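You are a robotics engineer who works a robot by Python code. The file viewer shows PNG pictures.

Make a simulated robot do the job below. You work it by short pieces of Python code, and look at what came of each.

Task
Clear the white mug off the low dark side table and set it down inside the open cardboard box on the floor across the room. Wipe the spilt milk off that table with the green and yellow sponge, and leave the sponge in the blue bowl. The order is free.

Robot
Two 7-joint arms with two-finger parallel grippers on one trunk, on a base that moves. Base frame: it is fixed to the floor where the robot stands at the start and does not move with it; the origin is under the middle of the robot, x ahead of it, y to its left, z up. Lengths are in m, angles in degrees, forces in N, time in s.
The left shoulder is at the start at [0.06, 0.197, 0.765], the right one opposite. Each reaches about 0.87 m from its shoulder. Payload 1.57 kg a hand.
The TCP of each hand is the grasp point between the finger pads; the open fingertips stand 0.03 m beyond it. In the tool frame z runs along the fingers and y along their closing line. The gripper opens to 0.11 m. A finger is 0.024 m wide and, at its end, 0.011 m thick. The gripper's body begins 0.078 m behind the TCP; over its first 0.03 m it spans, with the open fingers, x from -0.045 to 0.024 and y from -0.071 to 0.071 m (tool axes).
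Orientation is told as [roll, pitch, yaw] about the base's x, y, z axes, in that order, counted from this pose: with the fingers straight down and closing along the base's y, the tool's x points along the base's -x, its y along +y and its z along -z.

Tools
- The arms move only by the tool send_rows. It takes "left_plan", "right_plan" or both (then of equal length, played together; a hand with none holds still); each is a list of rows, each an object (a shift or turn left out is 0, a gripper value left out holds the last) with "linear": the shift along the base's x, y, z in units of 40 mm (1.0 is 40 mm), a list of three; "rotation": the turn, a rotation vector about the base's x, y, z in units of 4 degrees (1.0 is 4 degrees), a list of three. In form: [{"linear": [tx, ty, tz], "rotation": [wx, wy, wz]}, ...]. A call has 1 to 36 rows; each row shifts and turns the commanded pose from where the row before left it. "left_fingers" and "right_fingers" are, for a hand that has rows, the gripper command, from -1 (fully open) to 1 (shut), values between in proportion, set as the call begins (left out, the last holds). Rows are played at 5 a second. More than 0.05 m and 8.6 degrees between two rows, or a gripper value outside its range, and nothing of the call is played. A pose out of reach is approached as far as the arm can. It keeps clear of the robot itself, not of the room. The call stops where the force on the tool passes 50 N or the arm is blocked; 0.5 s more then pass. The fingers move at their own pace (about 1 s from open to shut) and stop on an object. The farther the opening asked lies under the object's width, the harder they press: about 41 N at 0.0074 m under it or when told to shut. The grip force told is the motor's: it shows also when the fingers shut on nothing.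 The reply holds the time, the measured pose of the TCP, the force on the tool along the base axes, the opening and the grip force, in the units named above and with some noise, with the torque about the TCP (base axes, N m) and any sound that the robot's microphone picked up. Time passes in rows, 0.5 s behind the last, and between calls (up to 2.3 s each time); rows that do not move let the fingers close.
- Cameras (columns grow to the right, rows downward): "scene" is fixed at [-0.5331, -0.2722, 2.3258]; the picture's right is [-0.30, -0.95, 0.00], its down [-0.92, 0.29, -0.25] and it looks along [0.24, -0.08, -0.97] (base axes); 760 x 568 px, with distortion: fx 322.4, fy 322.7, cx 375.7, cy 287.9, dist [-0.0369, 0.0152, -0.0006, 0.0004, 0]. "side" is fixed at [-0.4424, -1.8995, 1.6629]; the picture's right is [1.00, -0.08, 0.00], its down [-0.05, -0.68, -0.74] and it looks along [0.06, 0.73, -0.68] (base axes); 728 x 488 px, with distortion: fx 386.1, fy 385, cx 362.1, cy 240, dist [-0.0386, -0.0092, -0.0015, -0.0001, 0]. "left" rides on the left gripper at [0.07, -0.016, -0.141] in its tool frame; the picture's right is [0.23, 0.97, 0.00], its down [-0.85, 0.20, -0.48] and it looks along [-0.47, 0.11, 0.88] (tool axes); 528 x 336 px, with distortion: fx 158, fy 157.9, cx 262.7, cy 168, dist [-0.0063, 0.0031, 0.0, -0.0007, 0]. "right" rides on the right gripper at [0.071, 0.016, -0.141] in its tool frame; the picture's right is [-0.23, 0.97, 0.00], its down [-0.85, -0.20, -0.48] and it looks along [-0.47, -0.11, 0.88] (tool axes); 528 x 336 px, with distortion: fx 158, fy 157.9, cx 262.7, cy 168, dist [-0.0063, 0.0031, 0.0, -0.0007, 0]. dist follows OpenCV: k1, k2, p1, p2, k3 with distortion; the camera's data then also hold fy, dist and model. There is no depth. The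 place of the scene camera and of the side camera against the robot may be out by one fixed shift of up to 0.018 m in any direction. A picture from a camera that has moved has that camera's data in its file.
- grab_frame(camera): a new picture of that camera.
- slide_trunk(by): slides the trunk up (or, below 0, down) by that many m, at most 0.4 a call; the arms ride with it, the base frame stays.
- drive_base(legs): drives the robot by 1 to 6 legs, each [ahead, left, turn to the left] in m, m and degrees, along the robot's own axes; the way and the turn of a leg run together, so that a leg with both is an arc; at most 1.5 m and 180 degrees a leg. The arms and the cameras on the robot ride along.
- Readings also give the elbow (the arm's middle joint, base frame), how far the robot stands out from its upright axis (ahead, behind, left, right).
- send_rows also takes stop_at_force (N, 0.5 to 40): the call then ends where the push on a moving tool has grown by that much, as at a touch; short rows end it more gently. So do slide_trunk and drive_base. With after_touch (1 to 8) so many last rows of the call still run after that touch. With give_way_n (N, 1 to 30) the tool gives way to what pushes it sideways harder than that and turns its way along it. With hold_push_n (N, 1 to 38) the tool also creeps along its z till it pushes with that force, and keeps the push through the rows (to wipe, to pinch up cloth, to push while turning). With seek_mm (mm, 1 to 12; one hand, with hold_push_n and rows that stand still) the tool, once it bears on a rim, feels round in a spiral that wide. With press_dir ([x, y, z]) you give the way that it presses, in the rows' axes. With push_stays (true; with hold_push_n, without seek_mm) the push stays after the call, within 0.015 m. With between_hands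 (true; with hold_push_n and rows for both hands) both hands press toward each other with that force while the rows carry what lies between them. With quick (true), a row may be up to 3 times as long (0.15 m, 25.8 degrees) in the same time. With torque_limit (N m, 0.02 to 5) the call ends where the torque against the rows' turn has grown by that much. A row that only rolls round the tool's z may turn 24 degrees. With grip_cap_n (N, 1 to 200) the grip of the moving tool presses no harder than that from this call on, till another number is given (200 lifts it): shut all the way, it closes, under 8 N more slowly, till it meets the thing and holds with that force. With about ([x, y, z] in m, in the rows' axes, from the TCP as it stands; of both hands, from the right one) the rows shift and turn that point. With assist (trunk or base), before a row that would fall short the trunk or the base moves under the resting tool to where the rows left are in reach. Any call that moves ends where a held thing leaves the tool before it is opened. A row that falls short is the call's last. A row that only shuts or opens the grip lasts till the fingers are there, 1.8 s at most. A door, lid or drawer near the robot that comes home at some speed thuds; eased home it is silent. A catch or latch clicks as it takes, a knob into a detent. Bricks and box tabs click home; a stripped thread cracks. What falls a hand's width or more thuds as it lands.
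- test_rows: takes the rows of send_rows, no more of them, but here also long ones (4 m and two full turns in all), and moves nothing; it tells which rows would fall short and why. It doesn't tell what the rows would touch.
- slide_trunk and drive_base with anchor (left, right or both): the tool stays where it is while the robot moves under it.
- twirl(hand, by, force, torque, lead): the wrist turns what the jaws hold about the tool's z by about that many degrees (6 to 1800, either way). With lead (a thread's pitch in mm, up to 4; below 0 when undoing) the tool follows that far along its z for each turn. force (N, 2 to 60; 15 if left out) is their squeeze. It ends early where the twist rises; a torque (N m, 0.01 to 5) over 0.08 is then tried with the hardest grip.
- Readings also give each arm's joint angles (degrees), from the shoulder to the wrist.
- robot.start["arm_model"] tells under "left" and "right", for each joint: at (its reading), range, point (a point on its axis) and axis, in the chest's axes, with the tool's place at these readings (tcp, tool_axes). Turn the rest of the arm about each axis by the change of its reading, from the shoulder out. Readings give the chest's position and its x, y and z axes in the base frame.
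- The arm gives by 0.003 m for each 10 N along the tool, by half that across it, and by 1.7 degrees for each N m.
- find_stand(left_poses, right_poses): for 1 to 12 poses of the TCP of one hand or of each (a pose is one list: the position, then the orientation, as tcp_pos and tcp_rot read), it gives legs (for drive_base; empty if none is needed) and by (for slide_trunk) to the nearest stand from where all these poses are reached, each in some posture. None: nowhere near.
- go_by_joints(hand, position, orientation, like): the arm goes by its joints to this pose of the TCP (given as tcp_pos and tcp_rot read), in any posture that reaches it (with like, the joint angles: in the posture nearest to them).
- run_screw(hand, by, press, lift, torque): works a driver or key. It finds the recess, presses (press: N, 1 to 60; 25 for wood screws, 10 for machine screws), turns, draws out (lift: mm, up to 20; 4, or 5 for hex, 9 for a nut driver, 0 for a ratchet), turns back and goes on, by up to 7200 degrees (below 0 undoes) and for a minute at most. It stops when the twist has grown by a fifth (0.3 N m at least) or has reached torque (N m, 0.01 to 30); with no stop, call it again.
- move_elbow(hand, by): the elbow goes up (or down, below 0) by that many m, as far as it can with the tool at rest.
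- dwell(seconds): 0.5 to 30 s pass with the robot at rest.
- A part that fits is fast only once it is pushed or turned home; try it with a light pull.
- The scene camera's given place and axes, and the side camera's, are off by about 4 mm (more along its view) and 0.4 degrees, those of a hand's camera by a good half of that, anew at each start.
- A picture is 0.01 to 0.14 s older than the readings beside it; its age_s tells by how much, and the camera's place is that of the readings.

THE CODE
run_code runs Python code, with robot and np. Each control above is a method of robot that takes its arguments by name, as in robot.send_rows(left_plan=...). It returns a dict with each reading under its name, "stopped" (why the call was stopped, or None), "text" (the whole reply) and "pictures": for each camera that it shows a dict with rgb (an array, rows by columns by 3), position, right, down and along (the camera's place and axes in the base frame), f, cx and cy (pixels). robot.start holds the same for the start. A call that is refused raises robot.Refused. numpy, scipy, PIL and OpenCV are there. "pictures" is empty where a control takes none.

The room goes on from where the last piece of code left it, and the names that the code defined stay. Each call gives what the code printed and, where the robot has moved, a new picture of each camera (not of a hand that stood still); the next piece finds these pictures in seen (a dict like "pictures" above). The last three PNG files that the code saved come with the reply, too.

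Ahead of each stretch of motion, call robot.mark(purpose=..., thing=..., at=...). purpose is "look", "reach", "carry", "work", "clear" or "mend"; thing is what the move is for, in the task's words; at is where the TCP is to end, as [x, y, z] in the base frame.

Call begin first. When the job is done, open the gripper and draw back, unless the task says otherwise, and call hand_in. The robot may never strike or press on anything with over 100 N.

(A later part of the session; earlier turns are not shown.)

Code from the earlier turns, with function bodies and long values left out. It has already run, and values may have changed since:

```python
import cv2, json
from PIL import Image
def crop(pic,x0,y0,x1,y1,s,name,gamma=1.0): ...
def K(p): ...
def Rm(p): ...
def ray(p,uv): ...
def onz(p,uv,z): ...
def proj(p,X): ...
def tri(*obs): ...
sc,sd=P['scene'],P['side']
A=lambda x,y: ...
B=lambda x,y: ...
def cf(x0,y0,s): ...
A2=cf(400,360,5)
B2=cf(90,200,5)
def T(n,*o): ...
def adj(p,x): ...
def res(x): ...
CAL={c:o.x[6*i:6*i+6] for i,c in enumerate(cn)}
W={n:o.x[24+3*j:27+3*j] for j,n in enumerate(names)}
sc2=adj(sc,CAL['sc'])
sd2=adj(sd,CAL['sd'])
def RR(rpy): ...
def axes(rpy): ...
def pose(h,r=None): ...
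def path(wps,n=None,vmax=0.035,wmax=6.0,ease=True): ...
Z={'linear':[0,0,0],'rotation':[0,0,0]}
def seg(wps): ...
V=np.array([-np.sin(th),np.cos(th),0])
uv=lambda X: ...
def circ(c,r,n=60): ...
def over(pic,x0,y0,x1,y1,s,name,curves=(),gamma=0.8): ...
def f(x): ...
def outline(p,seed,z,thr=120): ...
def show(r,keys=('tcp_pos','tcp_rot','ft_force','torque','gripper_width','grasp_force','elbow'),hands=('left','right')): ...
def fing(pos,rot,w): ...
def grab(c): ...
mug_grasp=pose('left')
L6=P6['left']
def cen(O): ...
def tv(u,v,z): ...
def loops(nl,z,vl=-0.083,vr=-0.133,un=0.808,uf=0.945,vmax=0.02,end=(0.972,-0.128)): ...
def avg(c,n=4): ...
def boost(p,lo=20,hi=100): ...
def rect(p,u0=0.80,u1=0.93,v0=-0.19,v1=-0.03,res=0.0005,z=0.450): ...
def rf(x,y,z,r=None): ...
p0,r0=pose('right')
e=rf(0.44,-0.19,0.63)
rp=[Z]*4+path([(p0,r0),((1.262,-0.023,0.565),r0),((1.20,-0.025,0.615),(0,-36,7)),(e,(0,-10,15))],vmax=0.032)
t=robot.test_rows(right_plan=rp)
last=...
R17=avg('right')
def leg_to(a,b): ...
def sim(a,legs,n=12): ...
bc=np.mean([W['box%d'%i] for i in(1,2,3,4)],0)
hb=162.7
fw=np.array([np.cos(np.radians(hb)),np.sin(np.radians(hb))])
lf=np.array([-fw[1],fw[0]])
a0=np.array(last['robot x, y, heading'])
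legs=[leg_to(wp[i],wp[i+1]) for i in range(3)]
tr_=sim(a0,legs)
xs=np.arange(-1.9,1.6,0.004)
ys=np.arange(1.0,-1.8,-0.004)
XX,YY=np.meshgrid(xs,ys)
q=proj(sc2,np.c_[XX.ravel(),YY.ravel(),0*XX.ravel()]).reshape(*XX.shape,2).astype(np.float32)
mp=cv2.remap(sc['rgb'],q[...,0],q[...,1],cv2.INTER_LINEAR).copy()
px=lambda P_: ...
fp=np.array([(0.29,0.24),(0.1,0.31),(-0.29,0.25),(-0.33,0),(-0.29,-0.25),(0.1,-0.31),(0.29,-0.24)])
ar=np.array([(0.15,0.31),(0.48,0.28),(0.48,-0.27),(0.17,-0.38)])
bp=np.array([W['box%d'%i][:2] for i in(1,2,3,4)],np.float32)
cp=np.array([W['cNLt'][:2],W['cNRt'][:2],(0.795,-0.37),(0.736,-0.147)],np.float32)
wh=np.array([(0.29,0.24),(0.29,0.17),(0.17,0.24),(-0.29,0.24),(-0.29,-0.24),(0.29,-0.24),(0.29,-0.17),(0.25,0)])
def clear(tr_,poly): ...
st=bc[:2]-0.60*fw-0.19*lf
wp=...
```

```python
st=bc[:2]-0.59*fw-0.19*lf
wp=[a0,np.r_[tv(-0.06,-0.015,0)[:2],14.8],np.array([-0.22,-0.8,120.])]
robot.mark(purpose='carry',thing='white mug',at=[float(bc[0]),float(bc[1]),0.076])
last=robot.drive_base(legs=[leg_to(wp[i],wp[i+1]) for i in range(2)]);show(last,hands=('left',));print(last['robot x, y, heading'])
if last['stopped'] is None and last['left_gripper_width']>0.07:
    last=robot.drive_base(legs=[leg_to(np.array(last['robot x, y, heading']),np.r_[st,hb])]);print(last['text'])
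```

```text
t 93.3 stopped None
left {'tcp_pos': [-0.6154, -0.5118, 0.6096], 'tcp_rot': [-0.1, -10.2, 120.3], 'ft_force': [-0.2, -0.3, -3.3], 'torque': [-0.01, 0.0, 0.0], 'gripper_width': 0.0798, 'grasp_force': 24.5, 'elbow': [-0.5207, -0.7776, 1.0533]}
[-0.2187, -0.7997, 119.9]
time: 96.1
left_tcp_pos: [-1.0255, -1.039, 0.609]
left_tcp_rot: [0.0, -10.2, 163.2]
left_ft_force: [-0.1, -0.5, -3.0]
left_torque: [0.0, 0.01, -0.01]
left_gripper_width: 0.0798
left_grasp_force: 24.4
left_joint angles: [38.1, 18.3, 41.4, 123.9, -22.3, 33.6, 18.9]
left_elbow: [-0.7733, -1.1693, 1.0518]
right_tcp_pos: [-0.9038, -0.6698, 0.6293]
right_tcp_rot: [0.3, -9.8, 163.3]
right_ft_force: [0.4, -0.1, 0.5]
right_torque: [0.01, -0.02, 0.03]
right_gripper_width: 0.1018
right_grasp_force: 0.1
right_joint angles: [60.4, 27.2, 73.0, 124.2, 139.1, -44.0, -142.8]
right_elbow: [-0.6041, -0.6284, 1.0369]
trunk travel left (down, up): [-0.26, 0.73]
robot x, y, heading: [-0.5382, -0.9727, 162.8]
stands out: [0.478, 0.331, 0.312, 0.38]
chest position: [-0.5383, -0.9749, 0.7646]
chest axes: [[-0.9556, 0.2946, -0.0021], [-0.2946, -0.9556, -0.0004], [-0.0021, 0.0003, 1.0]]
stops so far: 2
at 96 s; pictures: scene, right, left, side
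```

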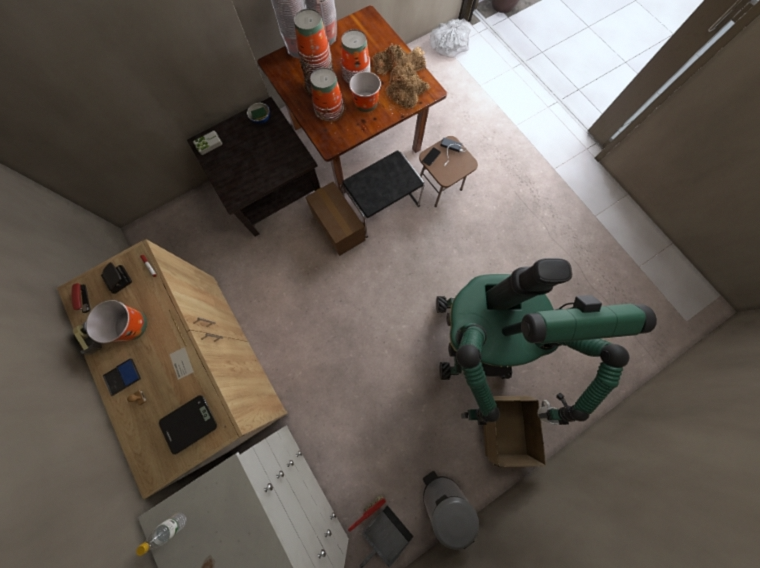

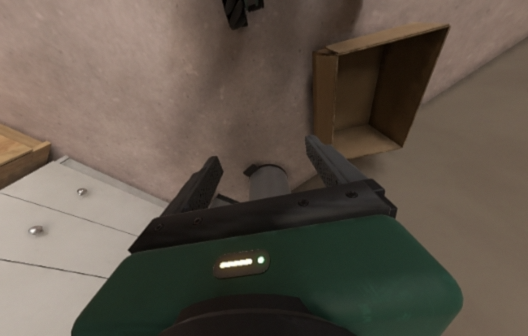

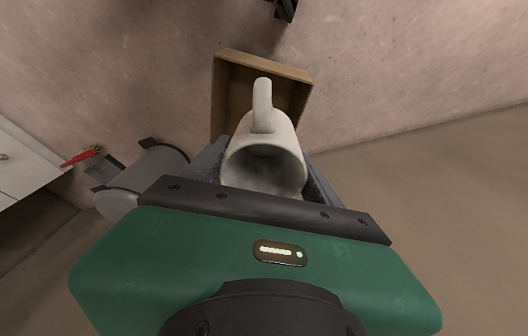

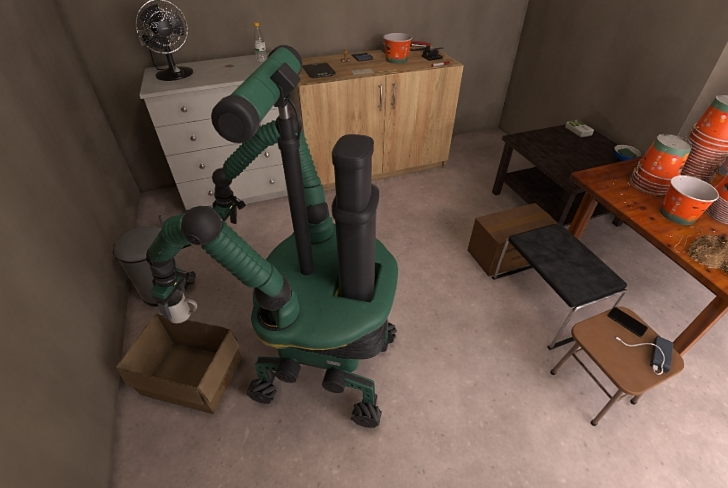

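```python
P20=dict(seen)
bx=np.array([W['box%d'%i] for i in(1,2,3,4,1)]);bf=bx.copy();bf[:,2]=0.004
over(P20['right'],290,5,470,185,6,'a.png',[bx,bf],0.7)
over(P20['left'],180,25,350,215,6,'b.png',[bx,bf],0.7)
print(np.abs(P20['left']['rgb'][70:200,220:310].astype(float).mean(2).__gt__(110).astype(int)-(L6['rgb'][70:200,220:310].mean(2)>110)).mean())
print(mug_grasp)
```

```text
0.18777777777777777
(array([0.8798, 0.0568, 0.5215]), array([ 0.1, -9.6, -0.1]))
at 96 s; pictures: a.png, b.png
```

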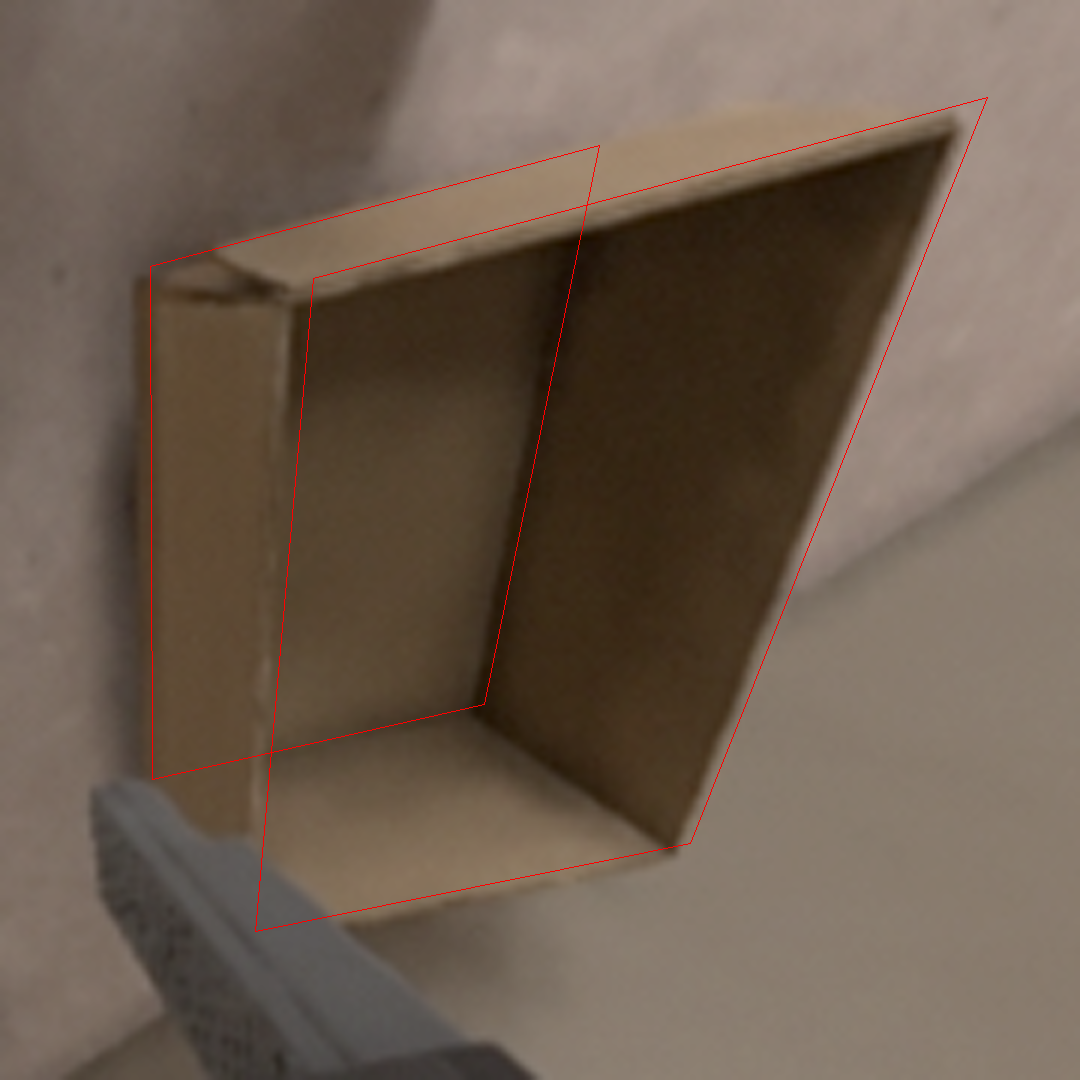

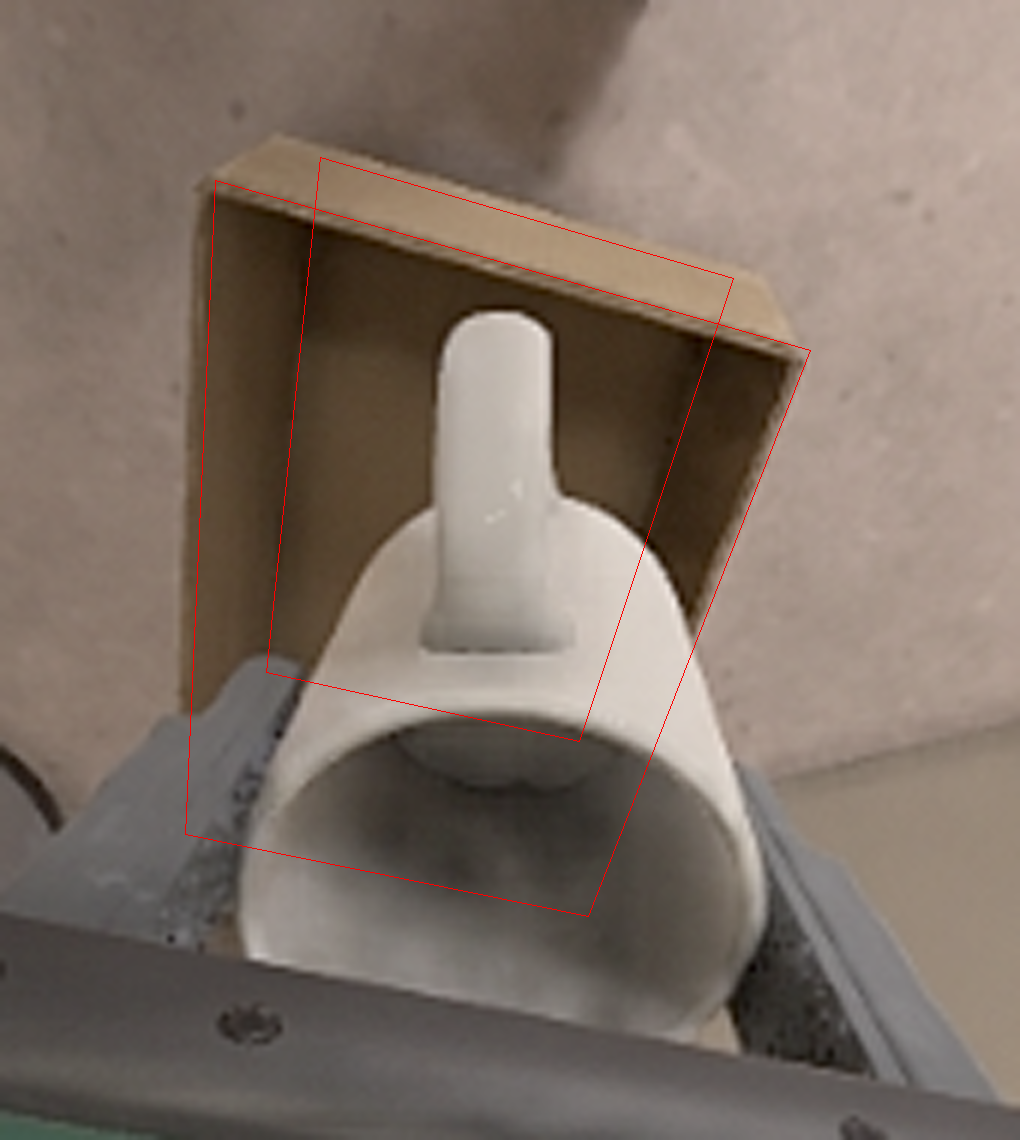

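```python
tg=bc[:2]+0.018*fw-0.008*lf
robot.mark(purpose='carry',thing='white mug',at=[float(tg[0]),float(tg[1]),0.076])
last=robot.slide_trunk(by=-0.22);show(last,hands=('left',))
p0,r0=pose('left');ro=(0.1,-9.7,162.8)
m_=tg-0.012*fw
lp=path([(p0,r0),((*m_,0.32),ro),((*tg,0.22),ro),((*tg,0.094),ro)],vmax=0.028)
t=robot.test_rows(left_plan=lp+[{'linear':[0,0,-0.7]}]);print(len(lp),t['text'])
if last['stopped'] is None and 'every row' in t['text']:
    last=robot.send_rows(left_plan=lp);show(last,hands=('left',))
    if last['stopped'] is None and last['left_ft_force'][2]<-1.5:
        last=robot.send_rows(left_plan=[{'linear':[0,0,-0.075]}]*10,stop_at_force=3);print(last['text'])
```

```text
t 99.3 stopped None
left {'tcp_pos': [-1.0259, -1.0388, 0.3911], 'tcp_rot': [0.1, -10.2, 163.2], 'ft_force': [0.4, 0.3, -2.8], 'torque': [0.0, 0.02, 0.0], 'gripper_width': 0.0798, 'grasp_force': 24.3, 'elbow': [-0.7753, -1.1689, 0.8314]}
17 every row is in reach
t 103.1 stopped None
left {'tcp_pos': [-1.1759, -0.9699, 0.0935], 'tcp_rot': [-0.1, -9.7, 162.7], 'ft_force': [-0.6, -0.3, -2.9], 'torque': [-0.03, 0.03, -0.03], 'gripper_width': 0.0798, 'grasp_force': 24.2, 'elbow': [-0.962, -1.0973, 0.5642]}
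time: 105.0
left_tcp_pos: [-1.175, -0.9695, 0.0773]
left_tcp_rot: [-0.1, -9.7, 162.7]
left_ft_force: [-0.1, -0.6, -2.7]
left_torque: [-0.02, 0.03, 0.0]
left_gripper_width: 0.0798
left_grasp_force: 24.8
left_joint angles: [10.2, 82.8, 20.0, 66.3, -42.5, 27.6, 28.0]
left_elbow: [-0.9606, -1.0957, 0.5491]
right_tcp_pos: [-0.9019, -0.6703, 0.4098]
right_tcp_rot: [0.4, -9.8, 163.3]
right_ft_force: [-0.5, 0.4, 0.0]
right_torque: [0.0, 0.02, -0.01]
right_gripper_width: 0.1018
right_grasp_force: 0.0
right_joint angles: [60.7, 27.1, 73.3, 124.2, 139.3, -44.1, -142.9]
right_elbow: [-0.6003, -0.6314, 0.8167]
left joints allow a turn about the tool's z of: [210.0, -200.0]
trunk travel left (down, up): [-0.04, 0.95]
robot x, y, heading: [-0.538, -0.9725, 162.7]
stands out: [0.642, 0.33, 0.306, 0.38]
chest position: [-0.5376, -0.9744, 0.5439]
chest axes: [[-0.9555, 0.2949, -0.0029], [-0.2949, -0.9555, 0.0001], [-0.0028, 0.0009, 1.0]]
stops so far: 2
stopped in row 7 (left hand): the force on the tool changed by as much as was asked; the commanded pose now lies on the row's line, as far along as the tool got
at 105 s; pictures: scene, right, left, side
```

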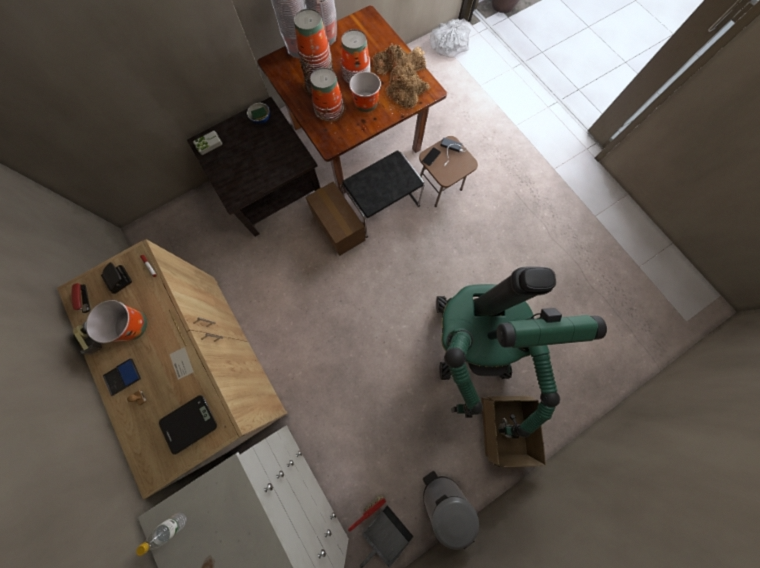

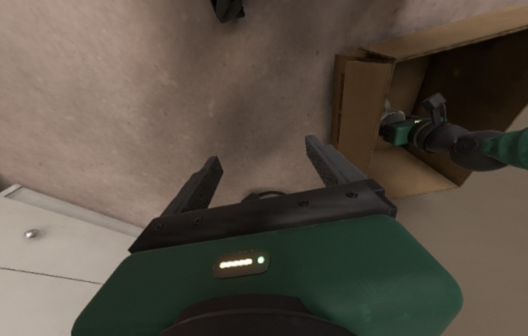

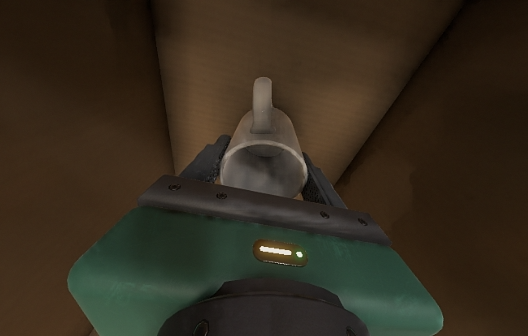

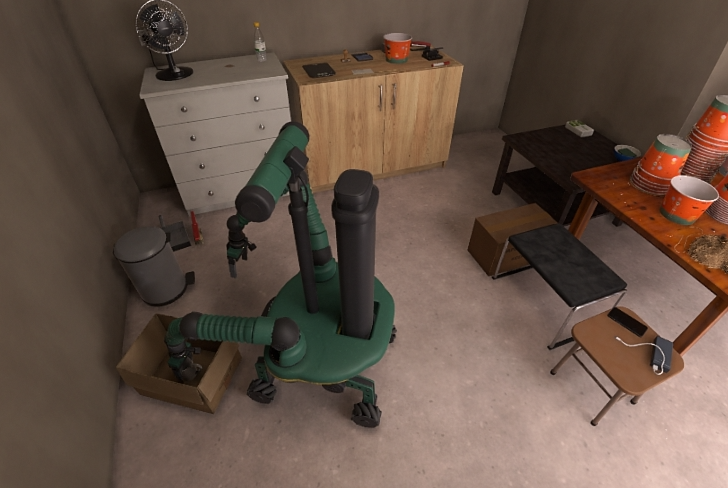

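```python
last=robot.send_rows(left_plan=[{'linear':[0,0,-0.04]}]);show(last,hands=('left',))
if last['left_ft_force'][2]>-1.5:
    p0,r0=pose('left');e=[*(p0[:2]-0.07*fw),0.39]
    robot.mark(purpose='clear',thing='white mug',at=[float(x) for x in e])
    lp=[Z]*3+path([(p0,r0),((*(p0[:2]-0.004*fw),0.17),r0),((*(p0[:2]-0.025*fw),0.28),r0),(e,r0)],vmax=0.03)
    last=robot.send_rows(left_plan=lp,right_plan=[Z]*len(lp),left_fingers=-1,right_fingers=-1);print(last['text'])
```

```text
t 105.3 stopped None
left {'tcp_pos': [-1.1753, -0.9695, 0.0771], 'tcp_rot': [-0.2, -9.6, 162.7], 'ft_force': [0.9, -0.4, 1.0], 'torque': [0.06, -0.07, -0.04], 'gripper_width': 0.0798, 'grasp_force': 24.6, 'elbow': [-0.9618, -1.0945, 0.5493]}
time: 109.6
left_tcp_pos: [-1.1088, -0.9915, 0.3881]
left_tcp_rot: [-0.2, -9.6, 162.7]
left_ft_force: [0.3, -0.1, 0.4]
left_torque: [-0.04, 0.01, 0.03]
left_gripper_width: 0.1098
left_grasp_force: 0.0
left_joint angles: [25.8, 33.2, 36.0, 101.1, -28.2, 44.2, 23.0]
left_elbow: [-0.8446, -1.1546, 0.7893]
right_tcp_pos: [-0.9015, -0.6703, 0.4102]
right_tcp_rot: [0.4, -9.8, 163.3]
right_ft_force: [0.9, -0.2, 0.0]
right_torque: [0.01, 0.0, -0.01]
right_gripper_width: 0.11
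right_grasp_force: 0.1
right_joint angles: [60.8, 27.1, 73.4, 124.2, 139.3, -44.2, -143.0]
right_elbow: [-0.6049, -0.6293, 0.8148]
left joints allow a turn about the tool's z of: [220.0, -190.0]
right joints allow a turn about the tool's z of: [330.0, -50.0]
trunk travel left (down, up): [-0.04, 0.95]
robot x, y, heading: [-0.538, -0.9725, 162.8]
stands out: [0.573, 0.331, 0.327, 0.381]
chest position: [-0.5373, -0.9744, 0.5437]
chest axes: [[-0.9555, 0.2949, -0.0022], [-0.2949, -0.9555, 0.0001], [-0.002, 0.0008, 1.0]]
stops so far: 2
at 110 s; pictures: scene, right, left, side
```

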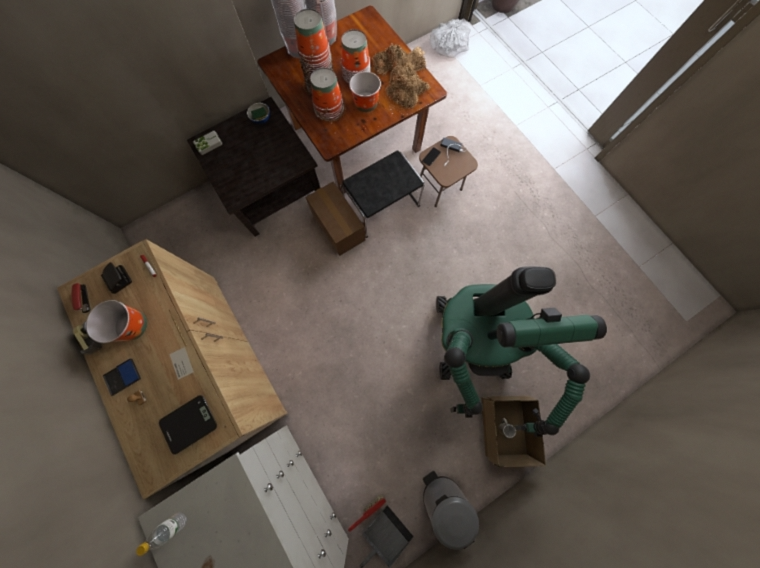

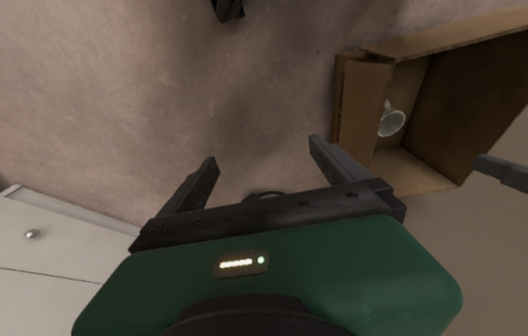

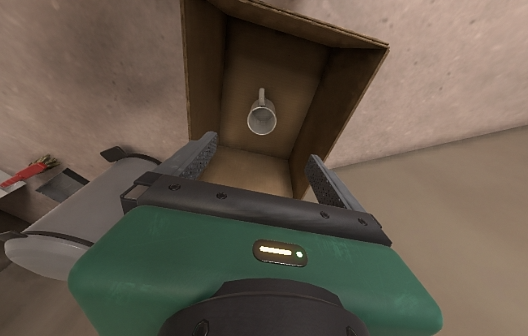

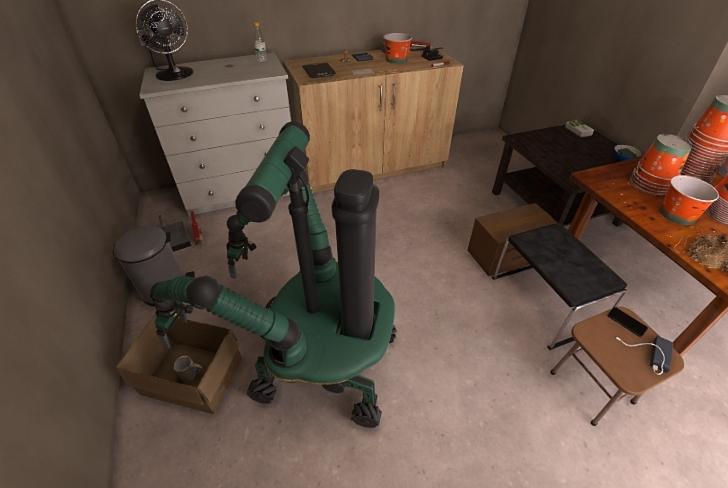

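```python
f1=avg('scene');f2=avg('side')
def dif(a,b):
    a=np.asarray(a,float);b=np.asarray(b,float);b=b*np.median(a)/np.median(b);return np.clip(np.abs(a-b)*4,0,255).astype(np.uint8)
Image.fromarray(dif(sc['rgb'],f1['rgb'])).save('a.png');Image.fromarray(dif(sd['rgb'],f2['rgb'])).save('b.png')
crop(f1,170,80,330,240,6,'c.png',0.6)
```

```text
at 110 s; pictures: a.png, b.png, c.png
```

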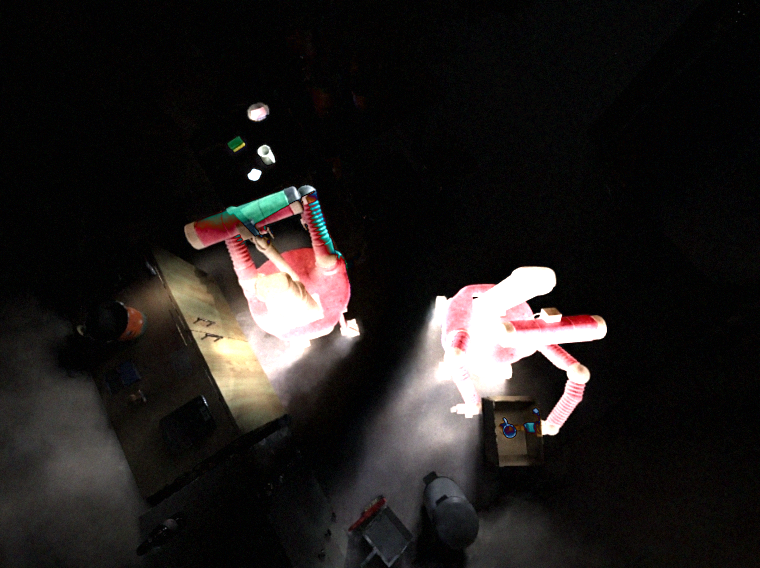

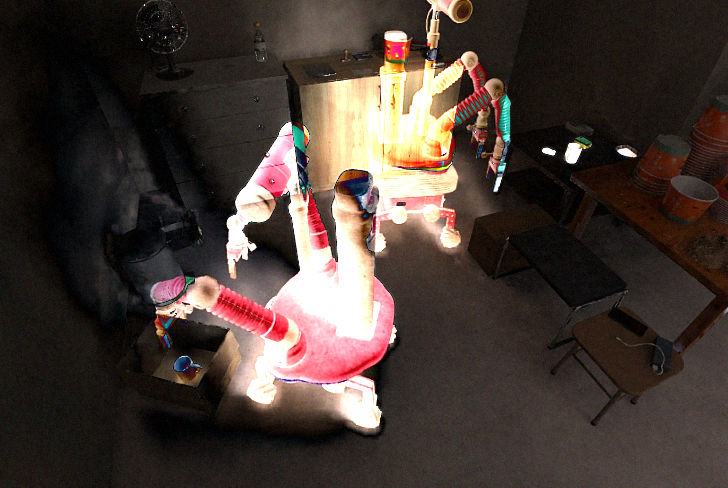

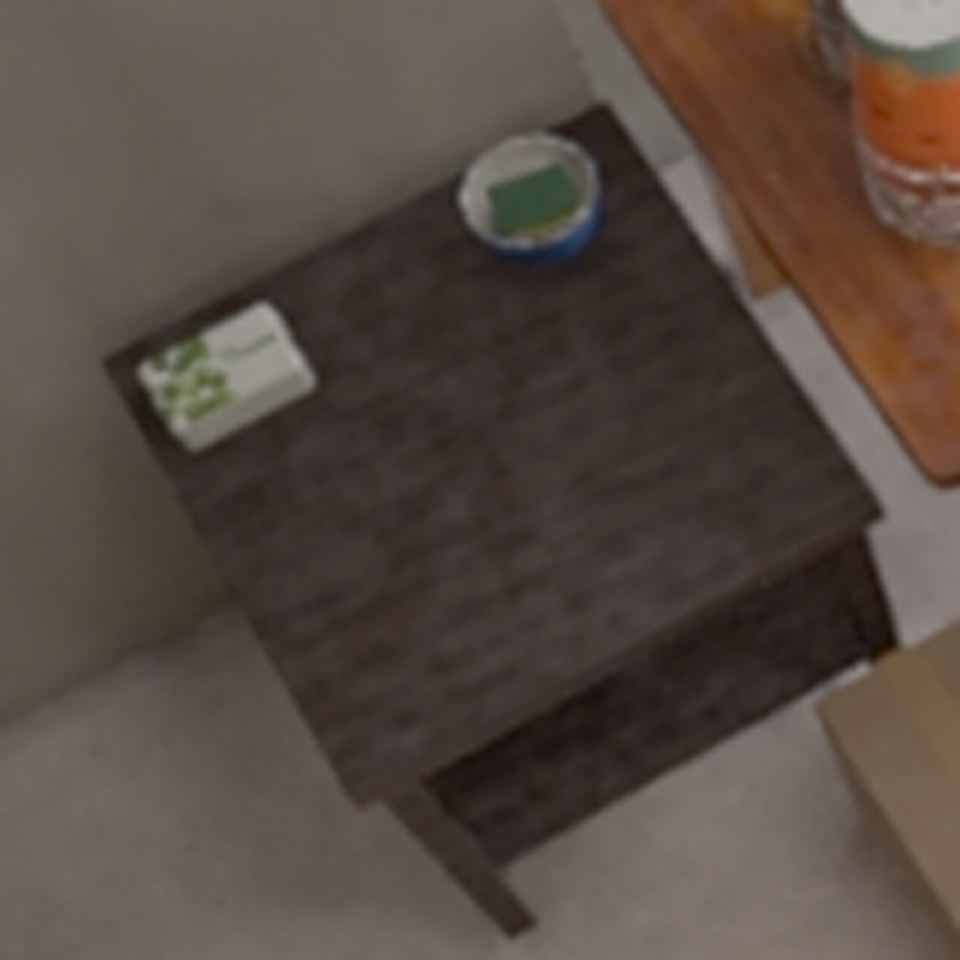

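Request:
hand_in()

```text
Handed in.
```

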